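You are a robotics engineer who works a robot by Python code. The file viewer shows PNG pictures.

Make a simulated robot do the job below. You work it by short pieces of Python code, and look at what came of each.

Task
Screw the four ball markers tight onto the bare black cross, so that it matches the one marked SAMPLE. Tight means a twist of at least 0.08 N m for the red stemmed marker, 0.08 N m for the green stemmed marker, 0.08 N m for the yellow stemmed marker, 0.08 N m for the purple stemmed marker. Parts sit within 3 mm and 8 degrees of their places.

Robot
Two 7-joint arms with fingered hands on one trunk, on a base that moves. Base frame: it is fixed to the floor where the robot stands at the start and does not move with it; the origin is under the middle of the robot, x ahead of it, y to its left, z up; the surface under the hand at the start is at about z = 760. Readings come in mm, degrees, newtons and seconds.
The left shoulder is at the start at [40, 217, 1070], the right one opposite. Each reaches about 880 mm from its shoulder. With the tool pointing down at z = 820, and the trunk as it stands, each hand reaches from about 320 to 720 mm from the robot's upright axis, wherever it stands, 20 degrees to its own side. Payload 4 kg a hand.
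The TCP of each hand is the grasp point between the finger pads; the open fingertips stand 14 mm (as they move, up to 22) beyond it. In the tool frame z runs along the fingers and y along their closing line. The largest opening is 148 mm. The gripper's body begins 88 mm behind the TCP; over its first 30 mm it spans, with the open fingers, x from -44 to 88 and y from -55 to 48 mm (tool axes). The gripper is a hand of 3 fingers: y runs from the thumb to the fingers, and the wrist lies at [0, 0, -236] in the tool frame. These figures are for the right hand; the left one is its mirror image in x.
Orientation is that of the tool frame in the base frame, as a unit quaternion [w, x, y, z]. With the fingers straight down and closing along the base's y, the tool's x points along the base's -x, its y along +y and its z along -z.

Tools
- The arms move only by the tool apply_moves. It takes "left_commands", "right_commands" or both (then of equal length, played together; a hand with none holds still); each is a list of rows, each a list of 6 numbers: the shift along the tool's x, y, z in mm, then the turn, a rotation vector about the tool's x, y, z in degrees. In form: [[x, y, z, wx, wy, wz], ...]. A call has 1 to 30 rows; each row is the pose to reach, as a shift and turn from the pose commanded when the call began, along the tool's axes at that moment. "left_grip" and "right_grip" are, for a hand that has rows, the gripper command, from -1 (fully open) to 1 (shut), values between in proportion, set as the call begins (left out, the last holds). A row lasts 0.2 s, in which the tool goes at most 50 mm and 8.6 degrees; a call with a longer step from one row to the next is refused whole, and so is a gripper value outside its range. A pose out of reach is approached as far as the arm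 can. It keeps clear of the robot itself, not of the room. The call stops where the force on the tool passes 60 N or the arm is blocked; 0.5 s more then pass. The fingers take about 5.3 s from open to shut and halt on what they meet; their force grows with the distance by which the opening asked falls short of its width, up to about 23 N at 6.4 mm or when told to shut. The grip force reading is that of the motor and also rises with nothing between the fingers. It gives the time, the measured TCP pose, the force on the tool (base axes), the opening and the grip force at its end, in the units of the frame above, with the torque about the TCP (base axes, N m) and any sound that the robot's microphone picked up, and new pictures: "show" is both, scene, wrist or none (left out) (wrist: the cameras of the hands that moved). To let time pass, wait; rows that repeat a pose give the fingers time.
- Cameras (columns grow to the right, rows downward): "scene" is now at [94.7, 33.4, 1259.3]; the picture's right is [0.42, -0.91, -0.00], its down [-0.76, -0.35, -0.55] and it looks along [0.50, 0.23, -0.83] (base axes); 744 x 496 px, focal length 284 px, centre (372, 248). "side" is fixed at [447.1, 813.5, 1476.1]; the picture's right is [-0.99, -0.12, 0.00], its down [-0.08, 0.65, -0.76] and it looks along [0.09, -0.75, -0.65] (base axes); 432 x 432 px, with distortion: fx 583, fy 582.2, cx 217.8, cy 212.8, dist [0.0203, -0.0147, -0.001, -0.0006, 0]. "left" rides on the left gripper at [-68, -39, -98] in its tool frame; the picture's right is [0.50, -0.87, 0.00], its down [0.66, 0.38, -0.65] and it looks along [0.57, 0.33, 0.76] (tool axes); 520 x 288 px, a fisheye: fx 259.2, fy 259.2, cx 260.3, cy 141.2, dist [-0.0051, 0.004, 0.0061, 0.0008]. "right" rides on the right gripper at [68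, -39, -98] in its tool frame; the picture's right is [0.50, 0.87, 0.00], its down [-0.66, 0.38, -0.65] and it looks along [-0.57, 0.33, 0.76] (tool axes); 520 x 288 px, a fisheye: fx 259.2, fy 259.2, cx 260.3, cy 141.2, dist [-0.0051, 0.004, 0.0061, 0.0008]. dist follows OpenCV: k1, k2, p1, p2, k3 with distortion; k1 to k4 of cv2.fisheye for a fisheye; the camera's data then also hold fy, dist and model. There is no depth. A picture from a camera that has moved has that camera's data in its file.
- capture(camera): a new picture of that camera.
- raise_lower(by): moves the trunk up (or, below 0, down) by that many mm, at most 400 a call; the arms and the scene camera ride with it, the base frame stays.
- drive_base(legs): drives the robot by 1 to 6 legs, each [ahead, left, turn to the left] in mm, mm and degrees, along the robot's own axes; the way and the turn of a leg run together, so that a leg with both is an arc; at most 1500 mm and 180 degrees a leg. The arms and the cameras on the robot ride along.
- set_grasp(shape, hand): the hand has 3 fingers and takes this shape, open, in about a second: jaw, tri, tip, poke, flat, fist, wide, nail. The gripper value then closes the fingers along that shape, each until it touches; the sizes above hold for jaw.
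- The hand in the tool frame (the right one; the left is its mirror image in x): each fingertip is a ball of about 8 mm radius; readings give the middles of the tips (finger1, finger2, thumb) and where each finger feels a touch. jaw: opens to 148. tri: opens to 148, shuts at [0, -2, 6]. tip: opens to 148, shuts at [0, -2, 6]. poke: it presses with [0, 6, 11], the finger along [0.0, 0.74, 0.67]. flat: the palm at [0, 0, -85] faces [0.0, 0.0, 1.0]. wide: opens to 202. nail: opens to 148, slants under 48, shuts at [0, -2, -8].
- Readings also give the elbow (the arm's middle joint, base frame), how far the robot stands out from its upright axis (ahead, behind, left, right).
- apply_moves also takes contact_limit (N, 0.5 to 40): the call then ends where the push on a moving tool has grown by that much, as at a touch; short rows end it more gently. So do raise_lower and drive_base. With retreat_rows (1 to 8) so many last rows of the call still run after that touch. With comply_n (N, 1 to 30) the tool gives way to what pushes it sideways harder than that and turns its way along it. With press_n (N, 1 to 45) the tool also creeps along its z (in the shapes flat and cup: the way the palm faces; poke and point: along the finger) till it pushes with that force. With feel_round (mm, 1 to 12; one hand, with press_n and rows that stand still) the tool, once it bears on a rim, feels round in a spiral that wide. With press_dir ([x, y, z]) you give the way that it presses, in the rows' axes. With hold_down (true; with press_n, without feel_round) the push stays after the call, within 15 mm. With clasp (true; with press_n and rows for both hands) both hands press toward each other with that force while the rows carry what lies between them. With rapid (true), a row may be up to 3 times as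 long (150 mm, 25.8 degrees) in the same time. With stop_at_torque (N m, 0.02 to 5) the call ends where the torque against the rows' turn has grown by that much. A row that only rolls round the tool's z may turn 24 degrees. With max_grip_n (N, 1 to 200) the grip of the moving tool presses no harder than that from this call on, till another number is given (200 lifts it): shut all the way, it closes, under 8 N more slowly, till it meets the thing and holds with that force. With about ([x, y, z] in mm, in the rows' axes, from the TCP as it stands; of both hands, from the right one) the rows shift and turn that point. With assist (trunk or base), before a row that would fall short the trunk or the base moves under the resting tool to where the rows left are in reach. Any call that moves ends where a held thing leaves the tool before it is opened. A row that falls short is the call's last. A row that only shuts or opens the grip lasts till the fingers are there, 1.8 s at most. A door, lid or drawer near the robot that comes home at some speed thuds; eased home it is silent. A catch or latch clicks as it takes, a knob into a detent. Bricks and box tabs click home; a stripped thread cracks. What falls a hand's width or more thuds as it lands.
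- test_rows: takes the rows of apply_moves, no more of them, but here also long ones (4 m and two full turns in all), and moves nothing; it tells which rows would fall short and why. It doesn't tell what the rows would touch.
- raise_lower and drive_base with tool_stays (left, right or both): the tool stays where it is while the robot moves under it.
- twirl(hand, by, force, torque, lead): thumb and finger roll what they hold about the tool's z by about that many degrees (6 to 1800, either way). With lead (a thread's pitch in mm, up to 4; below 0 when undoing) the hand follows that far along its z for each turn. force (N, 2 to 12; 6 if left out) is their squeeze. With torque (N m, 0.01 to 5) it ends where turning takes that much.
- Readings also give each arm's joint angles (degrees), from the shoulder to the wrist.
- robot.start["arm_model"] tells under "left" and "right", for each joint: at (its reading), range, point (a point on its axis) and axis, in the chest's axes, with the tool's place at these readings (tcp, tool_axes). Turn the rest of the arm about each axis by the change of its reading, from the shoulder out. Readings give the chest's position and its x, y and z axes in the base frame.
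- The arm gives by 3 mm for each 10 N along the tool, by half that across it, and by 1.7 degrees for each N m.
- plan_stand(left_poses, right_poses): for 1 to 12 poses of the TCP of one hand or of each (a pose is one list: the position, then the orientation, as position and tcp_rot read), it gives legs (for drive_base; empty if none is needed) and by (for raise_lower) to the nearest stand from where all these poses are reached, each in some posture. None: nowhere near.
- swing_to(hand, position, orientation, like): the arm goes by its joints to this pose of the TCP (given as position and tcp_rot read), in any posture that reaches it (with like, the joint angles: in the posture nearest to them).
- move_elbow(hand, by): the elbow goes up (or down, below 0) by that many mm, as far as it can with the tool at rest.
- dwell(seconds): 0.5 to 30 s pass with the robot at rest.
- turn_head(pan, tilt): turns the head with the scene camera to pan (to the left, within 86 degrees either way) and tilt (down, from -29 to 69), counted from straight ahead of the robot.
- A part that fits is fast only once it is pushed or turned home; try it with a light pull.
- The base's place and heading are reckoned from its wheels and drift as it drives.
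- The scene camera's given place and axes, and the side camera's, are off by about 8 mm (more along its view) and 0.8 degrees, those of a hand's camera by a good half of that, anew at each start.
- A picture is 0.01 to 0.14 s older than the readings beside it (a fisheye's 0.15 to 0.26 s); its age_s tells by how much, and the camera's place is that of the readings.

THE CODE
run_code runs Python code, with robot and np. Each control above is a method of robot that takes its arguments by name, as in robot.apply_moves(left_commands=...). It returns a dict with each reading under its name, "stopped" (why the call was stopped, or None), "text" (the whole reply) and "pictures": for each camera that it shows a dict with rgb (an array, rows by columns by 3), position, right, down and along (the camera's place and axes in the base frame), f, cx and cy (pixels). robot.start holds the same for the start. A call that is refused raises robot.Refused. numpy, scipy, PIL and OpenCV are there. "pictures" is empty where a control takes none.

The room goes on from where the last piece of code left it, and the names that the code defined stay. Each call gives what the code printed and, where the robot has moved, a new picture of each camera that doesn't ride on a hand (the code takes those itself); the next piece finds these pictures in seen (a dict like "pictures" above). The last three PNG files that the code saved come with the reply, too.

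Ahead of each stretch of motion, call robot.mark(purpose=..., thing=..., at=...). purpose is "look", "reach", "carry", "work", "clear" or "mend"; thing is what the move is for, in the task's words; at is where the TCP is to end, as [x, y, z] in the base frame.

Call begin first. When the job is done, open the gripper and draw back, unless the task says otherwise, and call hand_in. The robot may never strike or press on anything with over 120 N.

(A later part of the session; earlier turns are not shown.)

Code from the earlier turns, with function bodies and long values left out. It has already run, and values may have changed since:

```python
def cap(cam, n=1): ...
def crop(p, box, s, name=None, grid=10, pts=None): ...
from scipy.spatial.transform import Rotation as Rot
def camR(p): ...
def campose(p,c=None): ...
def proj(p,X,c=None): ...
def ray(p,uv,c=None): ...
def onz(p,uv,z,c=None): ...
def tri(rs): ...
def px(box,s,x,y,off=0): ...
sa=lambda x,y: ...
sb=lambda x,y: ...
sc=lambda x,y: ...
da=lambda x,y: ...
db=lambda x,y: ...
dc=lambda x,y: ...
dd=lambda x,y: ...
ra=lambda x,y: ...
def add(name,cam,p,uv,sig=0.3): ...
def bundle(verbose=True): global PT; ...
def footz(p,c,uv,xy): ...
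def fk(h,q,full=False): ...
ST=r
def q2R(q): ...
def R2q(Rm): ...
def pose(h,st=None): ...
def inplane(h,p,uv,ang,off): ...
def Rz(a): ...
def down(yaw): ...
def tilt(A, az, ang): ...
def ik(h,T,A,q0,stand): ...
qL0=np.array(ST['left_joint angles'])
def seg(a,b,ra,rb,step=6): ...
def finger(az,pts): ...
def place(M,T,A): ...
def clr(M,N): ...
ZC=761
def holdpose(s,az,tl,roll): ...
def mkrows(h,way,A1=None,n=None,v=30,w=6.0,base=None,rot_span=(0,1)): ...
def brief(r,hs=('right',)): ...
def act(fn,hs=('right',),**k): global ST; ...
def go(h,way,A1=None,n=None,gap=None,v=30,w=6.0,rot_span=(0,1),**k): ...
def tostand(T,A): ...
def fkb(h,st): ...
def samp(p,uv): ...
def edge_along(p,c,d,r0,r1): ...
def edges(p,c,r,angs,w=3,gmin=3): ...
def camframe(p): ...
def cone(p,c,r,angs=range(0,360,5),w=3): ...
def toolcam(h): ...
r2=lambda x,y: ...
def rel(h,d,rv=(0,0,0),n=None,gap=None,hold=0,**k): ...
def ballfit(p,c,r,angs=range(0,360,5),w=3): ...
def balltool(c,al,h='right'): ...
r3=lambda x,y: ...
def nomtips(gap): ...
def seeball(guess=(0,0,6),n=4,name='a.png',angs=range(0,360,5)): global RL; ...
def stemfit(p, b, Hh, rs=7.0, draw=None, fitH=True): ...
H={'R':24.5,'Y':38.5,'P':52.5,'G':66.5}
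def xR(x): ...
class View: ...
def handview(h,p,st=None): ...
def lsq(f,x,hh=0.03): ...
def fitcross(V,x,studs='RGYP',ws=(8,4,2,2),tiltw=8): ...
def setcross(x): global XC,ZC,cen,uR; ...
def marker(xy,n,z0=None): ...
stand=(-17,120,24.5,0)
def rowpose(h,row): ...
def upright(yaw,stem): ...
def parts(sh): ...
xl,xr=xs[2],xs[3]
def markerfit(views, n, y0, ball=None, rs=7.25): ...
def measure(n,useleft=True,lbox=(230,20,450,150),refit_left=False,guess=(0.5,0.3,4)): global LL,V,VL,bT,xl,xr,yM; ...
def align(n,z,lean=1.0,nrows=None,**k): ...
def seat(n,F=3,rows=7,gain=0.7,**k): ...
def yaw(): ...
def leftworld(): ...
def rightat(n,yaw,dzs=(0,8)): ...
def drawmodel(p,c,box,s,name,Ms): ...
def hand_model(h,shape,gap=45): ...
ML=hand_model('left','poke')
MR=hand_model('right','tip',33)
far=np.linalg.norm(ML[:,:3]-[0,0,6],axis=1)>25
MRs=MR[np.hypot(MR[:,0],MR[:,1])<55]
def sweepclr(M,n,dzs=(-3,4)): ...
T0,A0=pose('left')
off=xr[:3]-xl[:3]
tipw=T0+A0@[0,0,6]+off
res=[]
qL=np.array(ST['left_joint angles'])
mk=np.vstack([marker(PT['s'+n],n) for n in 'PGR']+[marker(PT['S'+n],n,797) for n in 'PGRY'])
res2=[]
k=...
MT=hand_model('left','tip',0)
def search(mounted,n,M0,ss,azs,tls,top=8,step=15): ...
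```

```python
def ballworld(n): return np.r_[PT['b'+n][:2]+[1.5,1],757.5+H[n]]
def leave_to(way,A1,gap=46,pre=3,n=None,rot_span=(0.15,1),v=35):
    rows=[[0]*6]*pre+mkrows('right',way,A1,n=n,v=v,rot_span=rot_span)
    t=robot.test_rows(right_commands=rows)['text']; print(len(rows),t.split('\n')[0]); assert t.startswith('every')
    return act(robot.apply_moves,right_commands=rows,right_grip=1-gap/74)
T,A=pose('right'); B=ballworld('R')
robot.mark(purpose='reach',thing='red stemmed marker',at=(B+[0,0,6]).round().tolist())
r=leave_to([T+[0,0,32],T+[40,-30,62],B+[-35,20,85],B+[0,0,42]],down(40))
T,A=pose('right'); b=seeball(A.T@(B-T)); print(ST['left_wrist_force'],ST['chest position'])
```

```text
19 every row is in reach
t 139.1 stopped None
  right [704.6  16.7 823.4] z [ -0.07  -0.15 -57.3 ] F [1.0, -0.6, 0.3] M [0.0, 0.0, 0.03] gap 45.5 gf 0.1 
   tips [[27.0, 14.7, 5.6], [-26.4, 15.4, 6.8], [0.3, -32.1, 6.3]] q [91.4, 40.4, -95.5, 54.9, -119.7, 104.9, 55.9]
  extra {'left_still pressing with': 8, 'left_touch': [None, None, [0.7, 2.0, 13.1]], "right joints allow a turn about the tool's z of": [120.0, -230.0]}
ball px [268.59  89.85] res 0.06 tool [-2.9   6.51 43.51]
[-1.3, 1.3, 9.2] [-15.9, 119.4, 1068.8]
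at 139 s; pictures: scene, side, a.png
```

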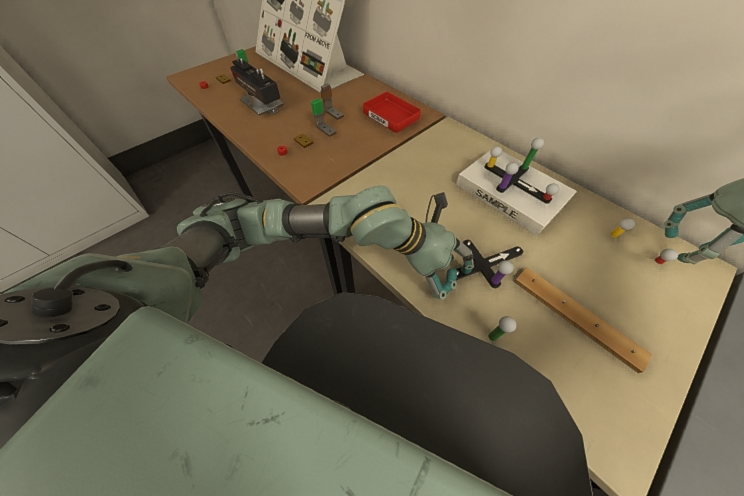

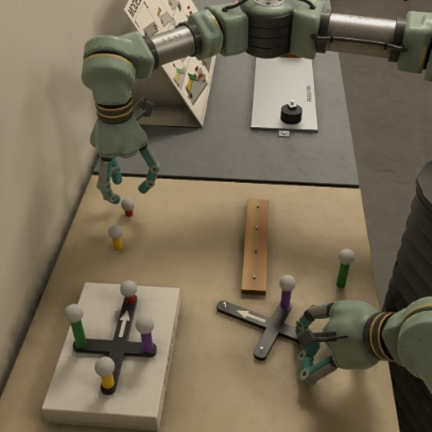

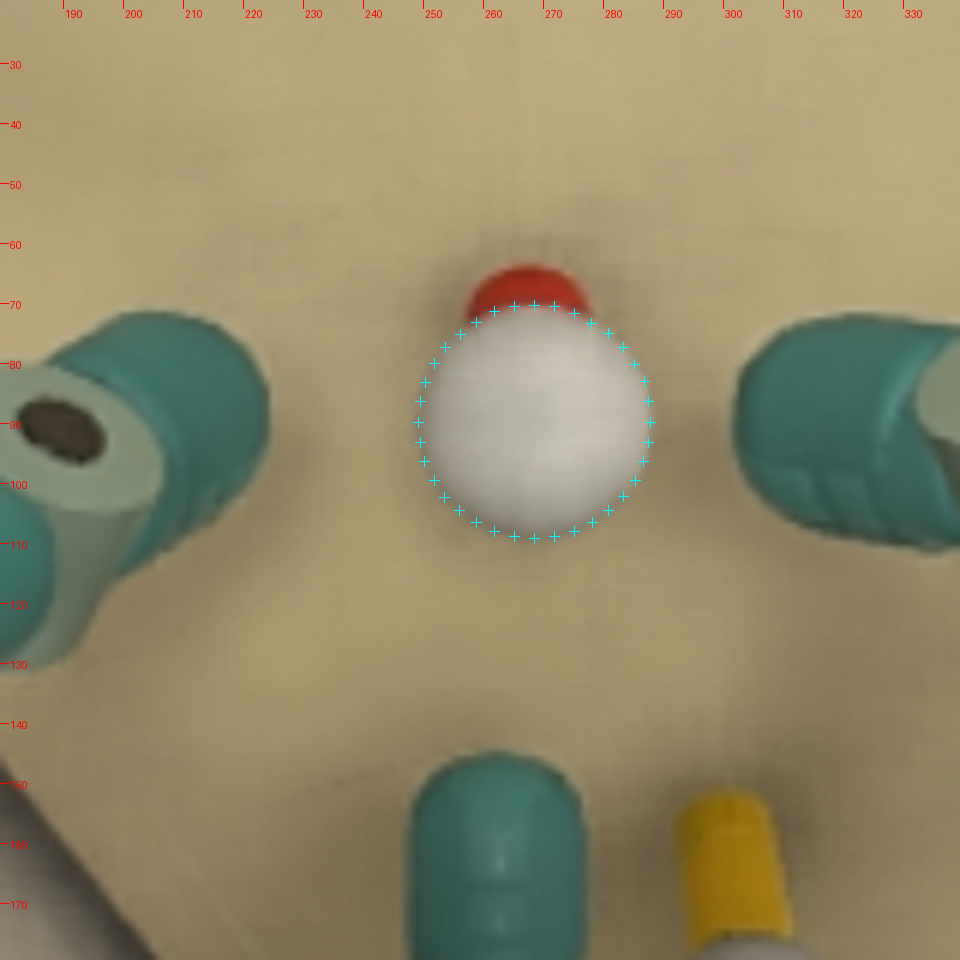

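```python
G0=np.array([0.5,0.3,6.8])
def descend(b,gap=33,short=1.0):
    d=b-G0-[0,0,short]; rows=[[d[0]*a,d[1]*a,d[2]*c,0,0,0] for a,c in [(0.5,0.15),(0.9,0.4),(1,0.65),(1,0.87),(1,1)]]
    return act(robot.apply_moves,right_commands=np.round(rows,2).tolist(),right_grip=1-gap/74)
T,A=pose('right'); FAROFF=T+A@b-B; print(FAROFF)
r=descend(b); b=seeball()
```

```text
[-2.11  5.61 -2.13]
t 141.4 stopped None
  right [703.   23.3 789.3] z [ -0.11  -0.04 -57.3 ] F [0.2, 0.0, -0.1] M [-0.02, -0.01, 0.01] gap 32.8 gf 0.2 
   tips [[22.0, 11.4, 5.9], [-21.4, 11.0, 5.3], [-0.3, -23.9, 6.4]] q [87.5, 39.4, -94.3, 54.5, -119.5, 101.1, 58.3]
  extra {'left_still pressing with': 8, 'left_touch': [None, None, [0.8, 0.8, 14.0]], "right joints allow a turn about the tool's z of": [120.0, -230.0]}
ball px [262.86 114.24] res 0.11 tool [0.1  0.09 7.75]
at 141 s; pictures: scene, side, a.png
```

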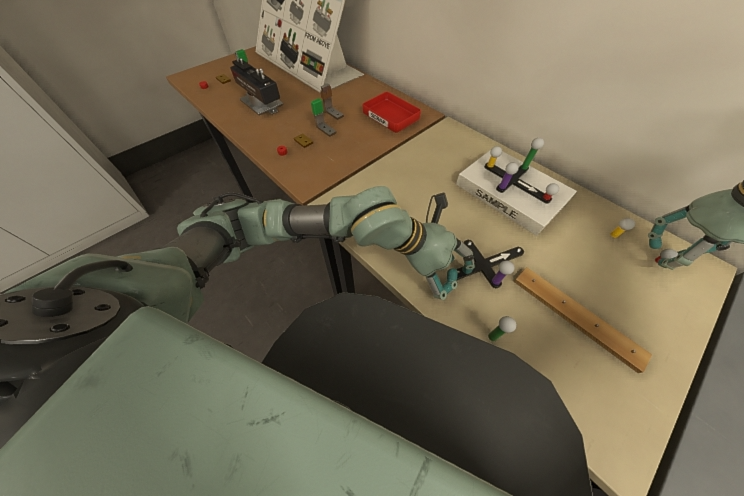

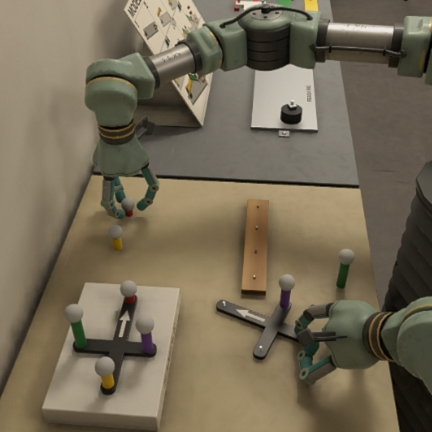

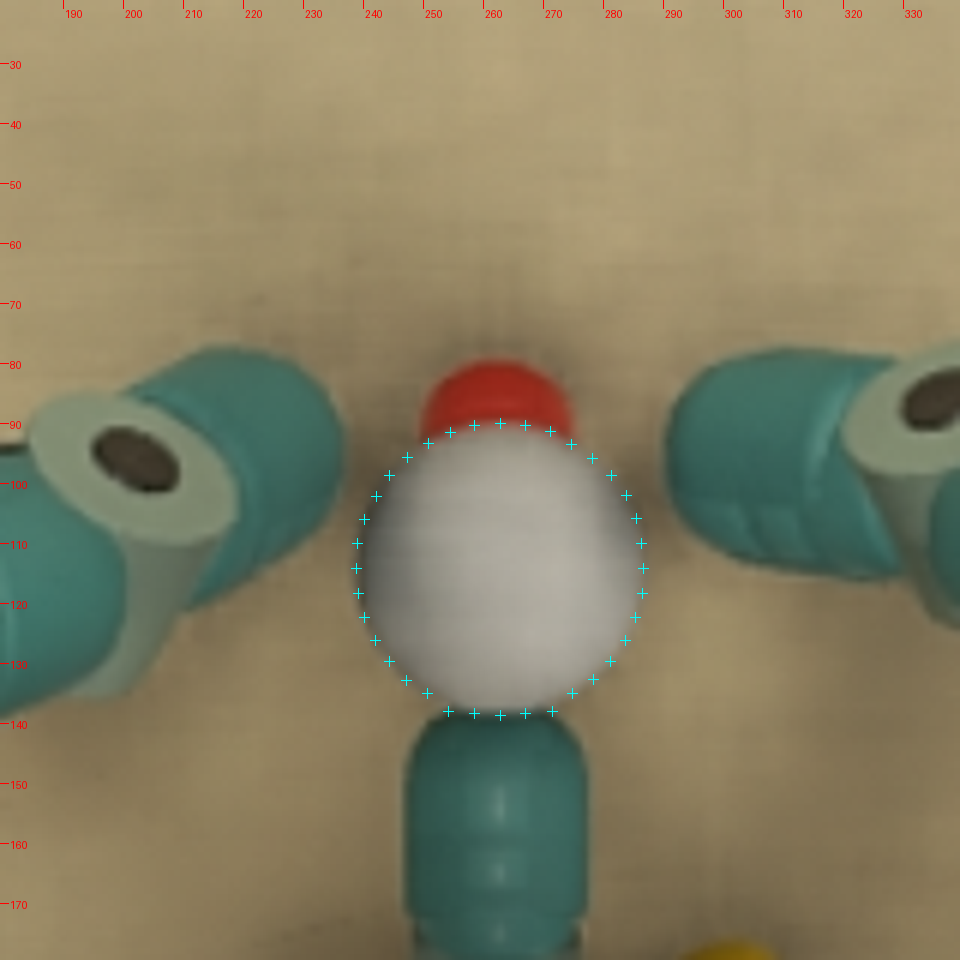

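```python
print(stemfit(RL,b,24.5))
def grab(b,F=14):
    d=(b-G0)*[0.6,0.6,1]
    return act(robot.apply_moves,right_commands=[np.r_[d,0,0,0].round(2).tolist()]*5,right_grip=1,max_grip_n=F)
r=grab(b); b=seeball(); fT=stemfit(RL,b,24.5,fitH=False)
```

```text
stem dx,dy,H,r [-0.06 -0.1  24.39  7.44] res 0.09 37
[ 0.05 -0.01 32.14]
t 143.4 stopped None
  right [703.6  24.8 788.4] z [ -0.11  -0.04 -57.3 ] F [-0.3, -0.3, 0.0] M [0.0, 0.0, -0.01] gap 20.2 gf 9.9 
   tips [[17.3, 9.6, 6.3], [-14.3, 7.9, 5.3], [0.1, -16.9, 6.0]] q [87.5, 39.3, -94.3, 54.2, -119.5, 101.0, 58.2]
  extra {'left_mean force': [1.24, -0.87, 7.87], 'left_still pressing with': 8, 'left_touch': [None, None, [0.8, 1.1, 15.5]], 'right_mean force': [-0.17, -0.03, -0.18], 'right_touch': [[11.6, 7.4, 4.9], [-8.3, 6.2, 5.0], [0.6, -11.1, 5.0]], "right joints allow a turn about the tool's z of": [120.0, -230.0]}
ball px [265.48 116.94] res 0.21 tool [0.05 1.68 6.53]
stem dx,dy,H,r [-0.3  -0.15 24.5   7.14] res 0.10 36
at 143 s; pictures: scene, side, a.png
```

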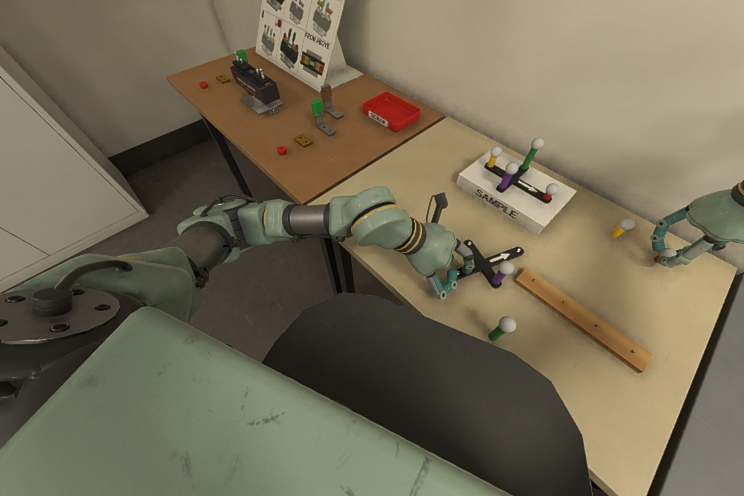

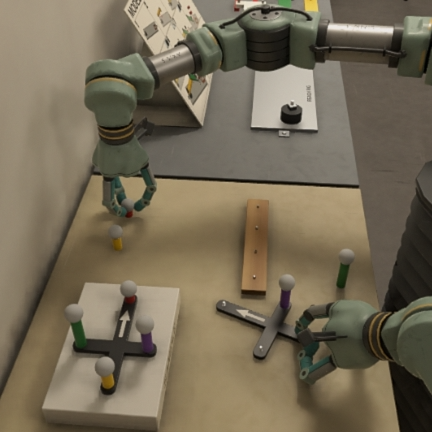

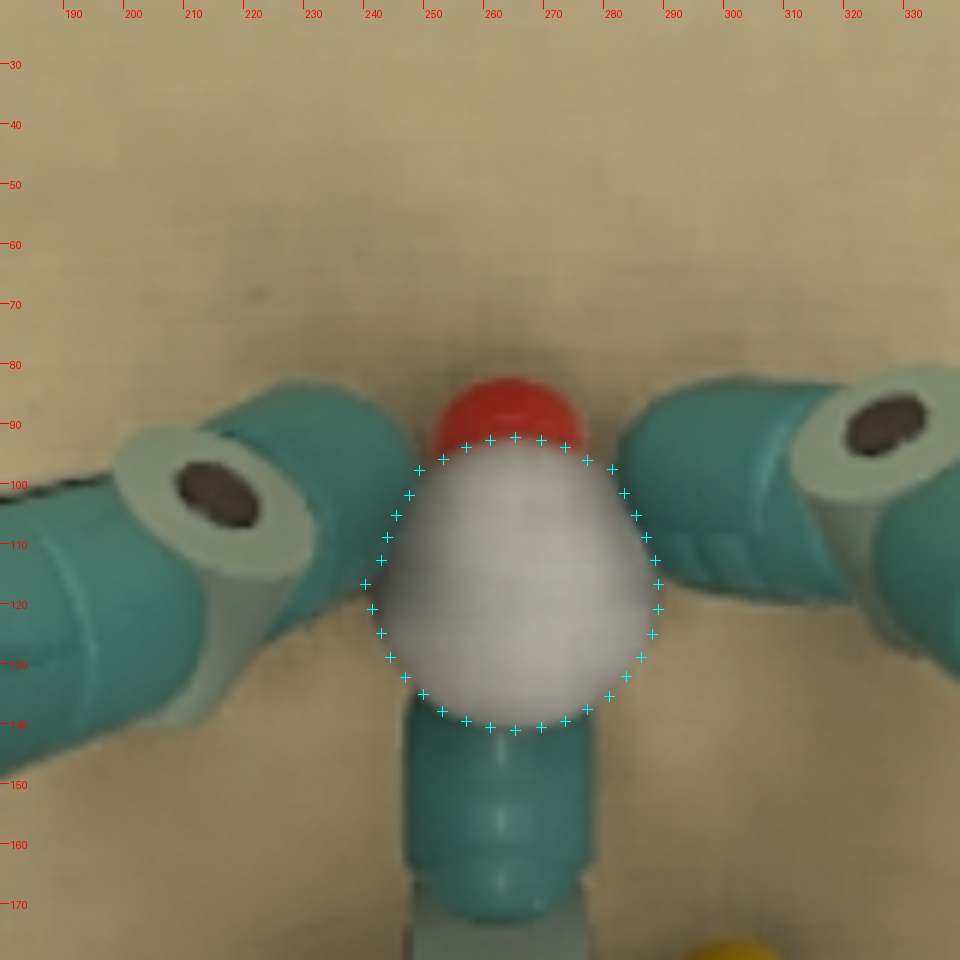

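```python
GA=list(range(0,181,4))+list(range(248,293,2))
_sb=seeball
def seeball(guess=(0,0,6),n=4,name='a.png',angs=None):
    return _sb(guess,n,name,angs or (GA if ST['right_finger_gap']<26 else range(0,360,5)))
T,A=pose('right'); AR=down(140); TR=PT['sR']+[0,0,24]-AR@fT
robot.mark(purpose='carry',thing='red stemmed marker',at=(TR-[0,0,20]).round().tolist())
rows=mkrows('right',[T+[0,0,25],T+[-35,10,65],TR+[25,-40,35],TR],AR,n=22,rot_span=(0.15,1))
t=robot.test_rows(right_commands=rows)['text']; print(t); assert t.startswith('every')
r=act(robot.apply_moves,right_commands=rows)
y=measure('R',useleft=False,lbox=(150,0,450,150))
```

```text
every row is in reach
right fingertips at the last pose, as now bent (base frame): [[510.0, 211.0, 812.0], [488.0, 232.0, 813.0], [515.0, 242.0, 812.0]]
t 148.7 stopped None
  right [502.8 229.7 818.7] z [  0.19   0.18 -57.3 ] F [0.4, -1.3, -0.5] M [0.0, 0.0, 0.0] gap 20.2 gf 9.5 
   tips [[17.3, 9.6, 6.3], [-14.3, 7.9, 5.3], [0.1, -16.9, 6.0]] q [94.7, 26.6, -99.8, 93.4, -116.7, 98.3, 10.9]
  extra {'left_still pressing with': 8, 'left_touch': [None, None, [1.1, 1.0, 15.1]], 'right_touch': [[12.0, 6.9, 5.5], [-8.7, 6.4, 4.4], [0.9, -11.6, 4.4]], "right joints allow a turn about the tool's z of": [190.0, -180.0]}
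ball px [265.29 116.46] res 0.10 tool [0.83 1.08 5.59]
cross [419.02 254.03 763.31 -19.76   0.01  -0.34] n 178 41 res 0.20 sd [0.17 0.08 0.19 0.06 0.1  0.15]
ball over stud [ 1.88  4.25 49.3 ]
R foot [ 1.15  4.29 24.82] lean deg [ 1.67 -0.03] r 7.36 [38] res 0.06
at 149 s; pictures: scene, side, b.png, a.png
```

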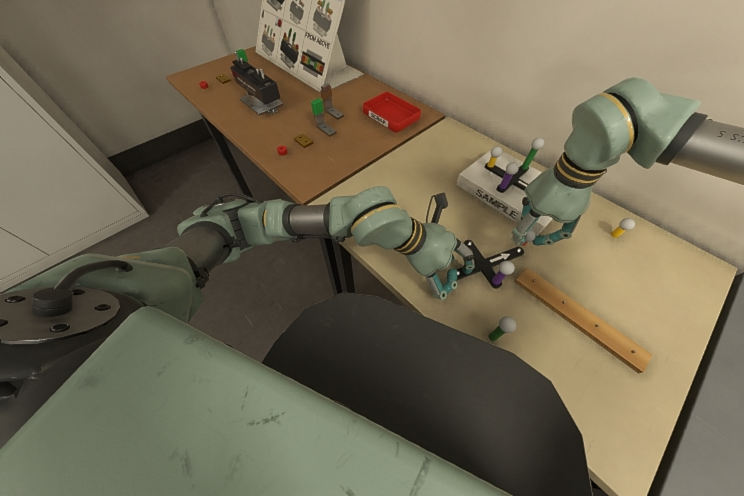

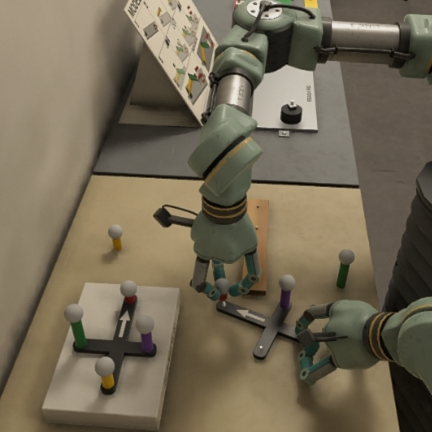

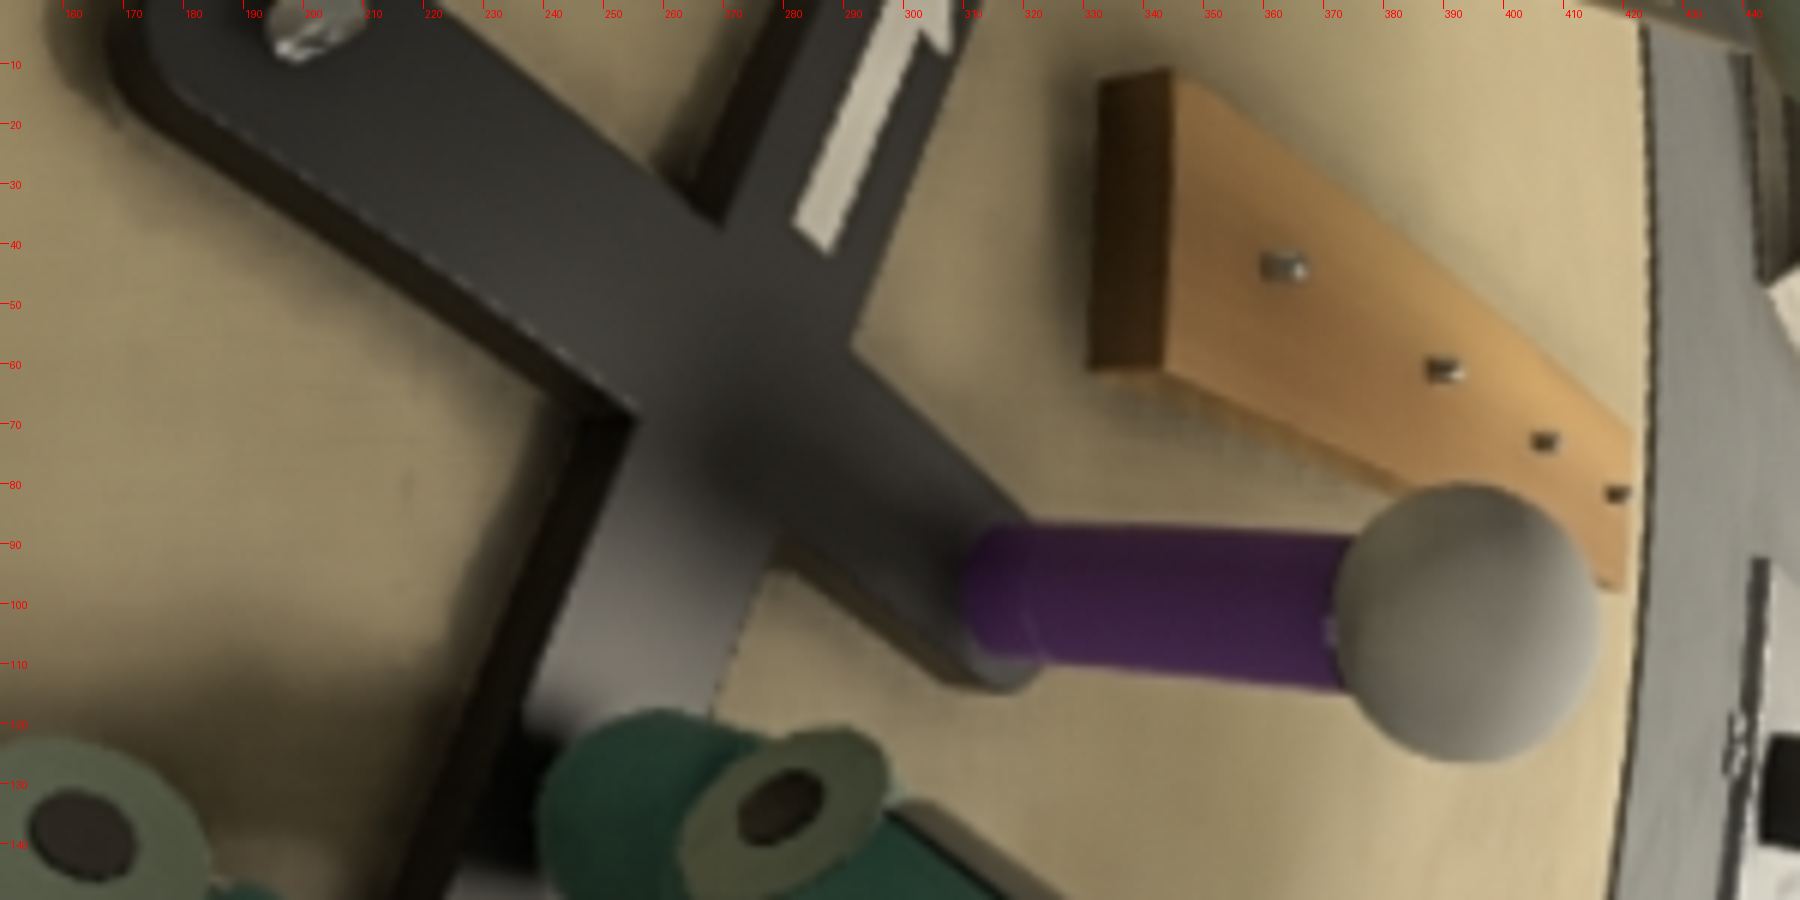

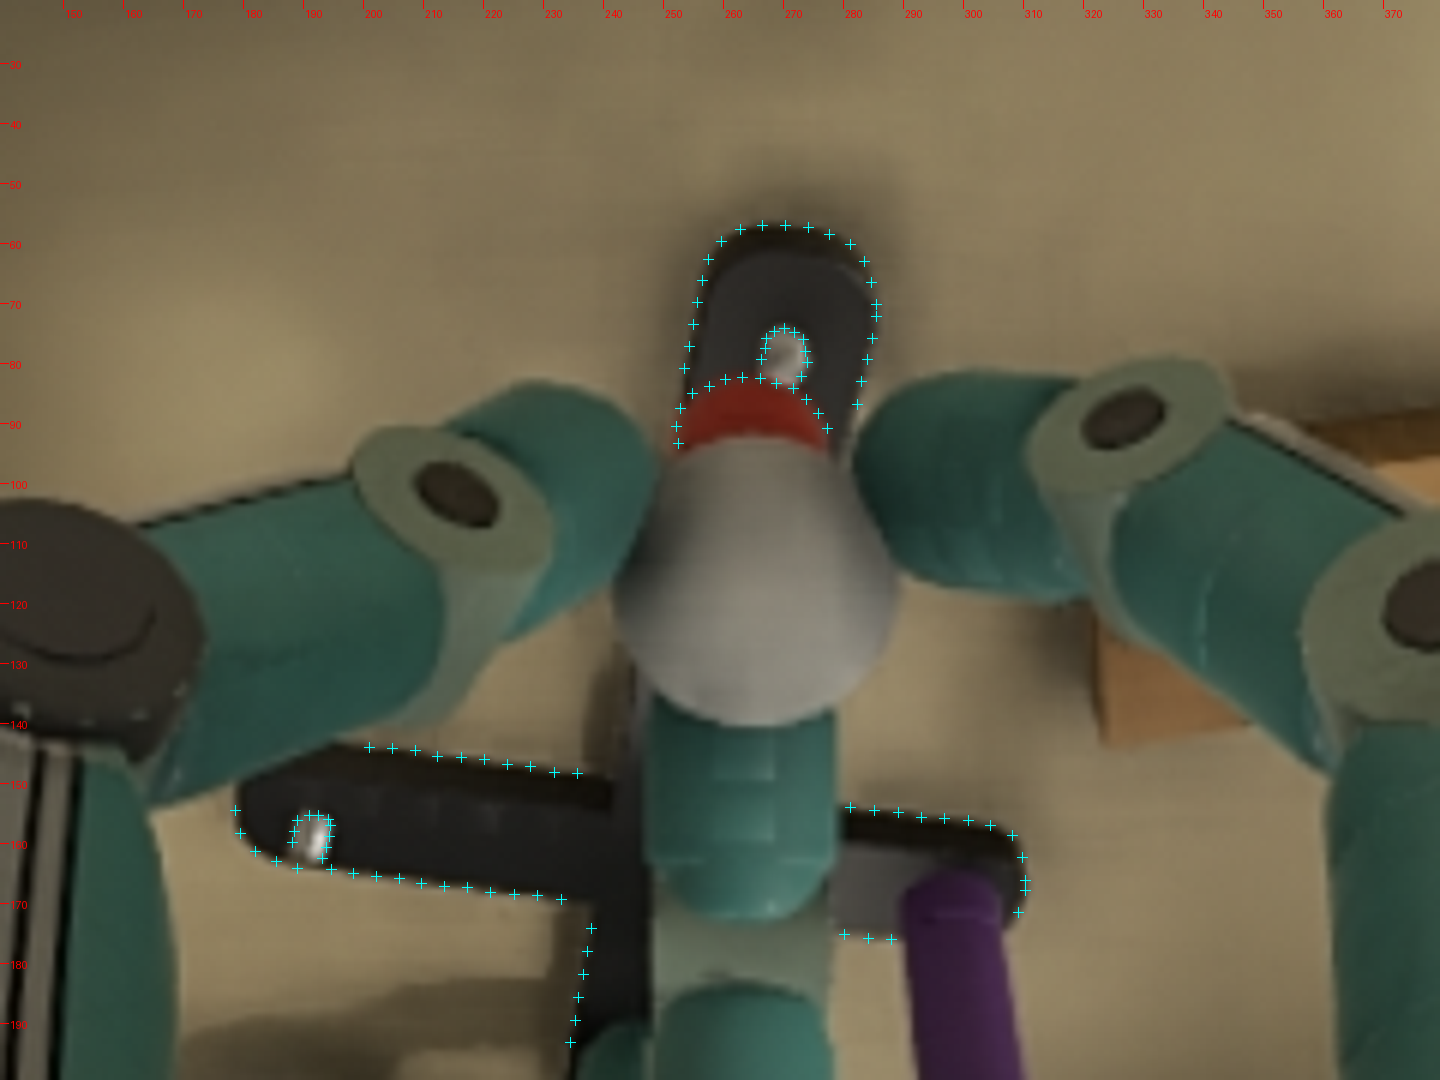

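```python
r=align('R',10.5,0,nrows=3)
y=measure('R',useleft=False,lbox=(150,0,450,150))
Dn=cap('side',4); crop(Dn,(185,260,275,335),10,'b.png')
```

```text
move [ 0.48  4.42 14.31] [0. 0. 0.]
t 149.7 stopped None
  right [502.  224.5 803.5] z [  0.19   0.18 -57.3 ] F [0.2, -0.6, 0.2] M [0.0, 0.02, -0.04] gap 20.1 gf 10.1 
   tips [[15.6, 9.9, 6.0], [-14.3, 7.9, 5.3], [0.1, -16.9, 6.0]] q [93.2, 27.3, -100.2, 94.5, -117.7, 97.0, 11.9]
  extra {'left_still pressing with': 8, 'left_touch': [None, None, [0.8, 1.2, 14.9]], 'right_touch': [[11.9, 7.4, 5.4], [-9.2, 6.4, 5.4], [0.3, -12.5, 4.2]], "right joints allow a turn about the tool's z of": [190.0, -180.0]}
ball px [264.94 117.12] res 0.09 tool [0.75 0.92 5.  ]
cross [419.68 252.92 760.88 -19.85   0.03  -0.36] n 165 21 res 0.20 sd [0.16 0.08 0.17 0.05 0.1  0.15]
ball over stud [ 1.8   0.22 37.11]
R foot [ 1.24  0.2  12.63] lean deg [1.3  0.02] r 7.45 [39] res 0.01
at 150 s; pictures: scene, side, a.png, b.png
```

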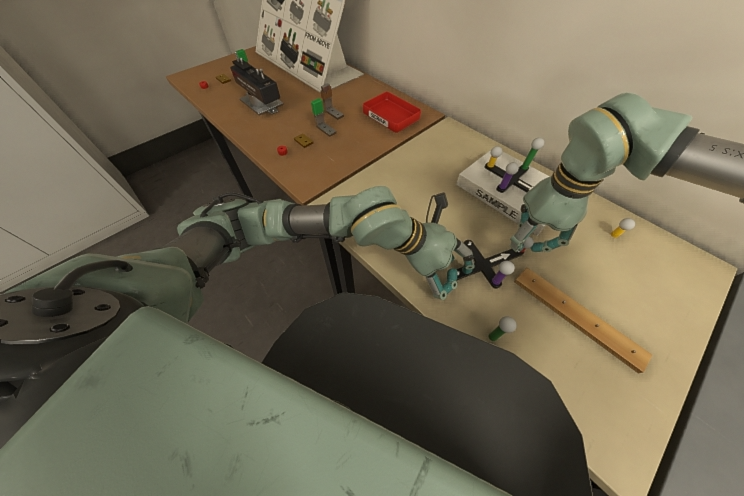

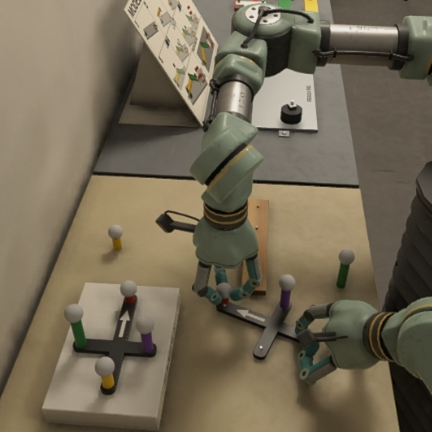

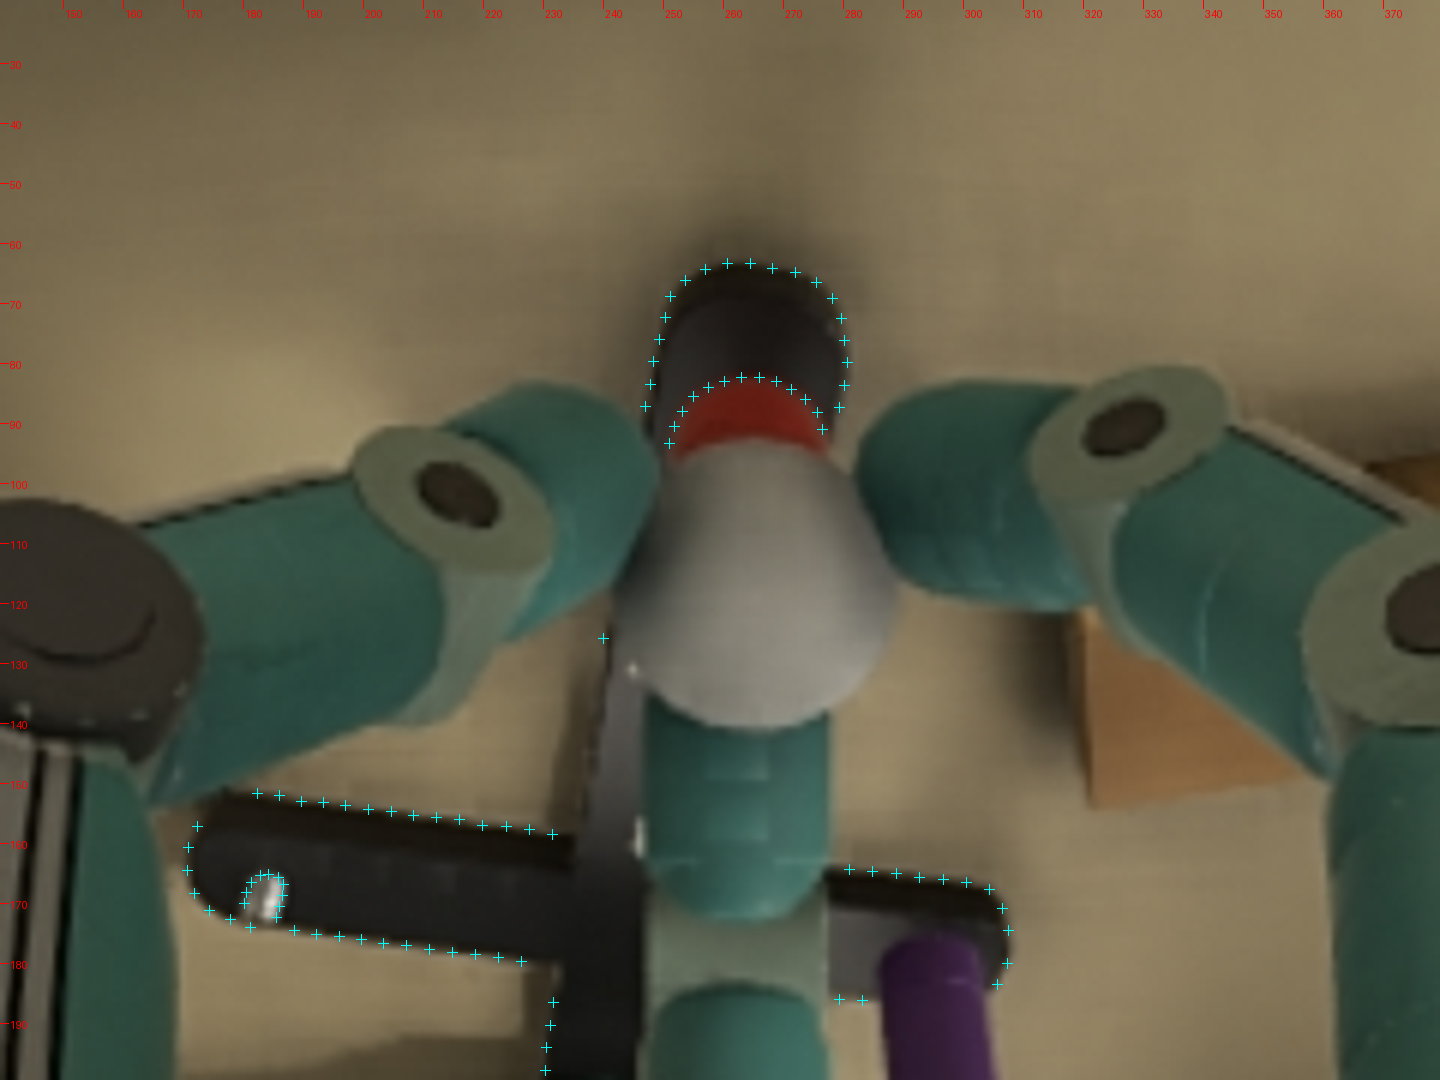

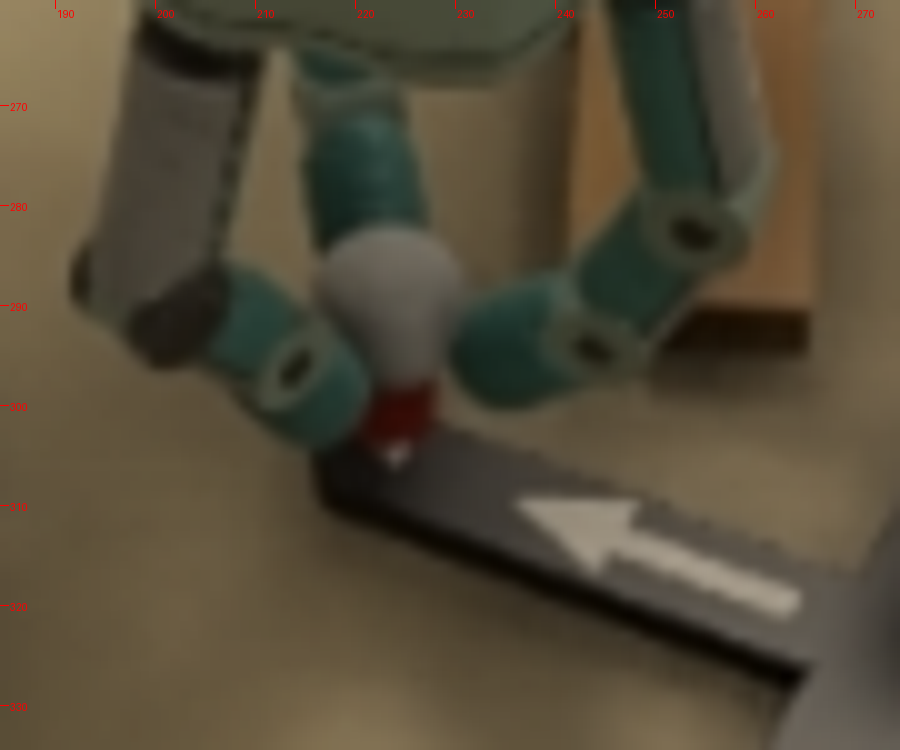

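```python
yM[0]-=0.5
r=align('R',9.0,0,nrows=1)
y=measure('R',useleft=False)
Dn=cap('side',4); crop(Dn,(185,260,275,335),10,'b.png')
yM[0]-=0.4
if np.linalg.norm(yM[:2])<1.0:
    robot.mark(purpose='work',thing='red stemmed marker',at=[502,225,794])
    r=seat('R',rows=8)
    y=measure('R',useleft=False)
    Dn=cap('side',4); crop(Dn,(185,260,275,335),10,'b.png')
```

```text
move [-0.61  0.45  3.63] [0. 0. 0.]
t 150.3 stopped None
  right [501.8 225.7 800.6] z [  0.08   0.22 -57.3 ] F [-1.2, 0.2, 0.1] M [0.03, 0.01, 0.05] gap 20.1 gf 10.4 
   tips [[17.9, 10.0, 5.4], [-13.9, 9.3, 5.1], [0.1, -16.9, 6.0]] q [92.8, 27.1, -100.3, 94.3, -117.9, 96.7, 12.1]
  extra {'left_still pressing with': 8, 'left_touch': [None, None, [1.4, 3.1, 15.0]], 'right_touch': [[12.1, 6.6, 5.4], [-9.1, 5.9, 5.1], [1.4, -12.0, 5.0]], "right joints allow a turn about the tool's z of": [190.0, -190.0]}
ball px [265.02 117.08] res 0.11 tool [0.79 0.94 5.  ]
cross [419.75 254.47 763.73 -19.98   0.05  -0.26] n 165 21 res 0.20 sd [0.15 0.07 0.16 0.05 0.09 0.13]
ball over stud [ 1.6  -0.07 31.52]
R foot [ 0.87 -0.06  7.04] lean deg [ 1.7  -0.04] r 7.50 [39] res 0.01
t 152.1 stopped None
  right [500.8 225.3 798.8] z [  0.19   0.18 -57.3 ] F [-1.5, 1.2, 3.0] M [-0.01, 0.04, 0.02] gap 20.3 gf 14.2 
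   tips [[16.1, 10.1, 5.4], [-13.7, 8.8, 5.1], [0.1, -16.9, 6.0]] q [92.6, 27.2, -100.3, 94.4, -118.1, 96.5, 12.3]
  extra {'left_mean force': [1.91, -1.55, 8.14], 'left_still pressing with': 8, 'left_touch': [None, None, [1.0, 0.8, 14.8]], 'right_mean force': [-1.46, 0.84, 2.62], 'right_touch': [[12.0, 7.1, 4.2], [-8.3, 5.7, 4.0], [0.4, -11.6, 4.3]], "right joints allow a turn about the tool's z of": [190.0, -190.0]}
ball px [265.   118.06] res 0.06 tool [0.49 1.1  4.61]
cross [419.25 254.04 764.03 -20.34   0.02  -0.29] n 162 22 res 0.21 sd [0.16 0.08 0.17 0.05 0.09 0.14]
ball over stud [ 0.8   0.28 29.75]
R foot [0.47 0.14 5.27] lean deg [0.76 0.31] r 7.56 [33] res 0.01
at 152 s; pictures: scene, side, a.png, b.png
```

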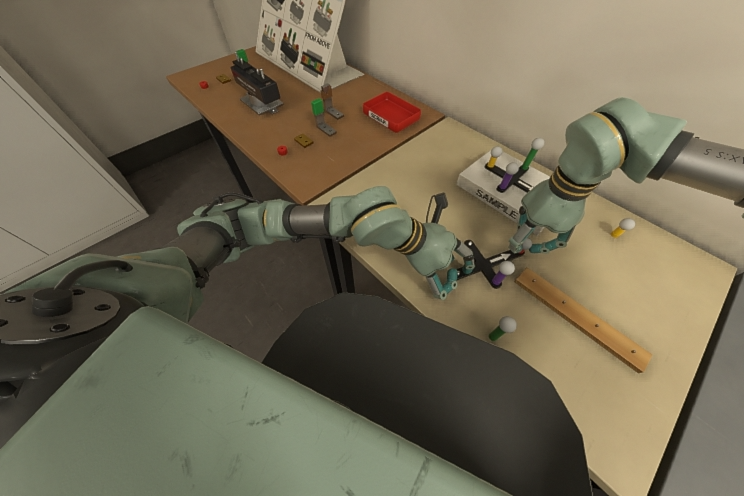

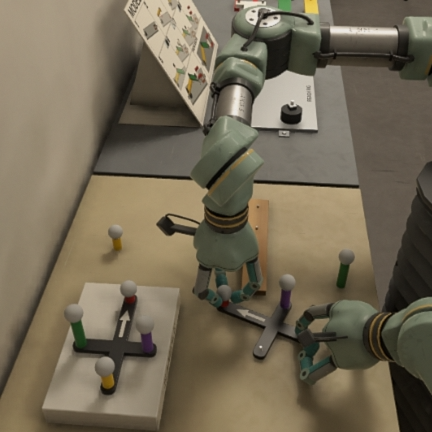

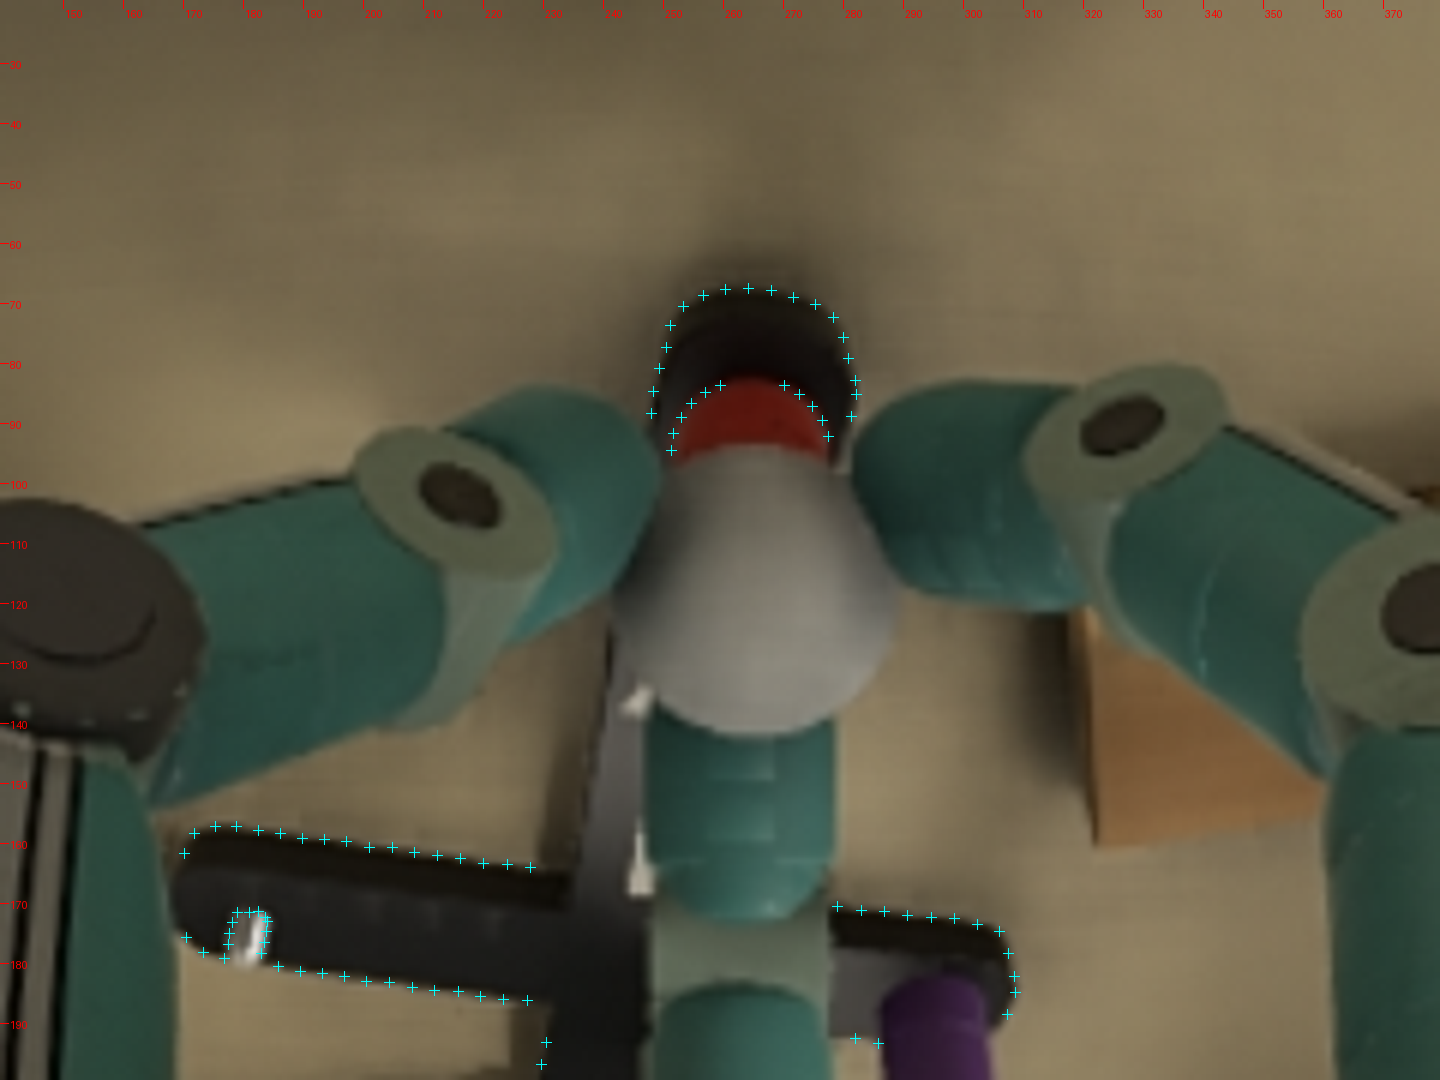

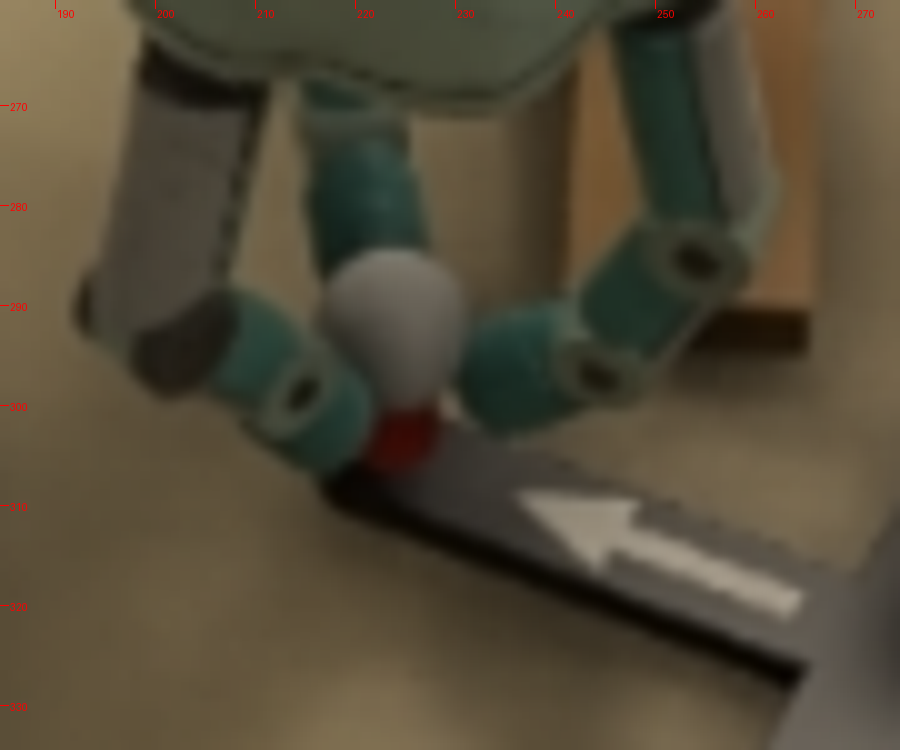

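```python
def rollrows(a,step=21):
    n=int(np.ceil(abs(a)/step))+1; w=np.ones(n); w[0]=w[-1]=0.5
    return [[0,0,0,0,0,round(float(x),2)] for x in a*np.cumsum(w)/w.sum()]
def short(r,tag):
    global ST; ST=r
    print(tag,'t',r['time_s'],'yaw %.0f'%yaw(),r['right_position'],'F',r['right_wrist_force'],'M',r['right_ft_torque'],'gap',r['right_finger_gap'],'gf',r['right_grip_force'],'LF',r['left_wrist_force'],'q7',r['right_joint angles'][6],'elb z',r['right_elbow'][2],r['stopped'] or '',[ (k,v) for k,v in r.items() if 'sound' in k or 'heard' in k])
    return r
TURN=0
y0=yaw()
r=short(robot.apply_moves(right_commands=rollrows(125,18),stop_at_torque=0.08),'turn'); TURN+=(y0-yaw())%360
y=measure('R',useleft=False); print(TURN)
```

```text
turn t 154.3 yaw 14 [501.4, 224.1, 797.1] F [0.6, 0.4, 2.8] M [-0.01, 0.04, 0.01] gap 20.5 gf 14.3 LF [0.6, -1.1, 9.0] q7 128.5 elb z 1028.4  []
ball px [264.69 117.51] res 0.09 tool [0.18 1.11 5.48]
cross [421.26 255.24 763.68 -20.72  -0.07   0.24] n 327 52 res 0.13 sd [0.03 0.08 0.13 0.03 0.08 0.08]
ball over stud [-0.77 -0.04 28.22]
R foot [-0.62 -0.01  3.73] lean deg [-0.35 -0.06] r 7.48 [37] res 0.01
125.17520772621577
at 154 s; pictures: scene, side, b.png, a.png
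```

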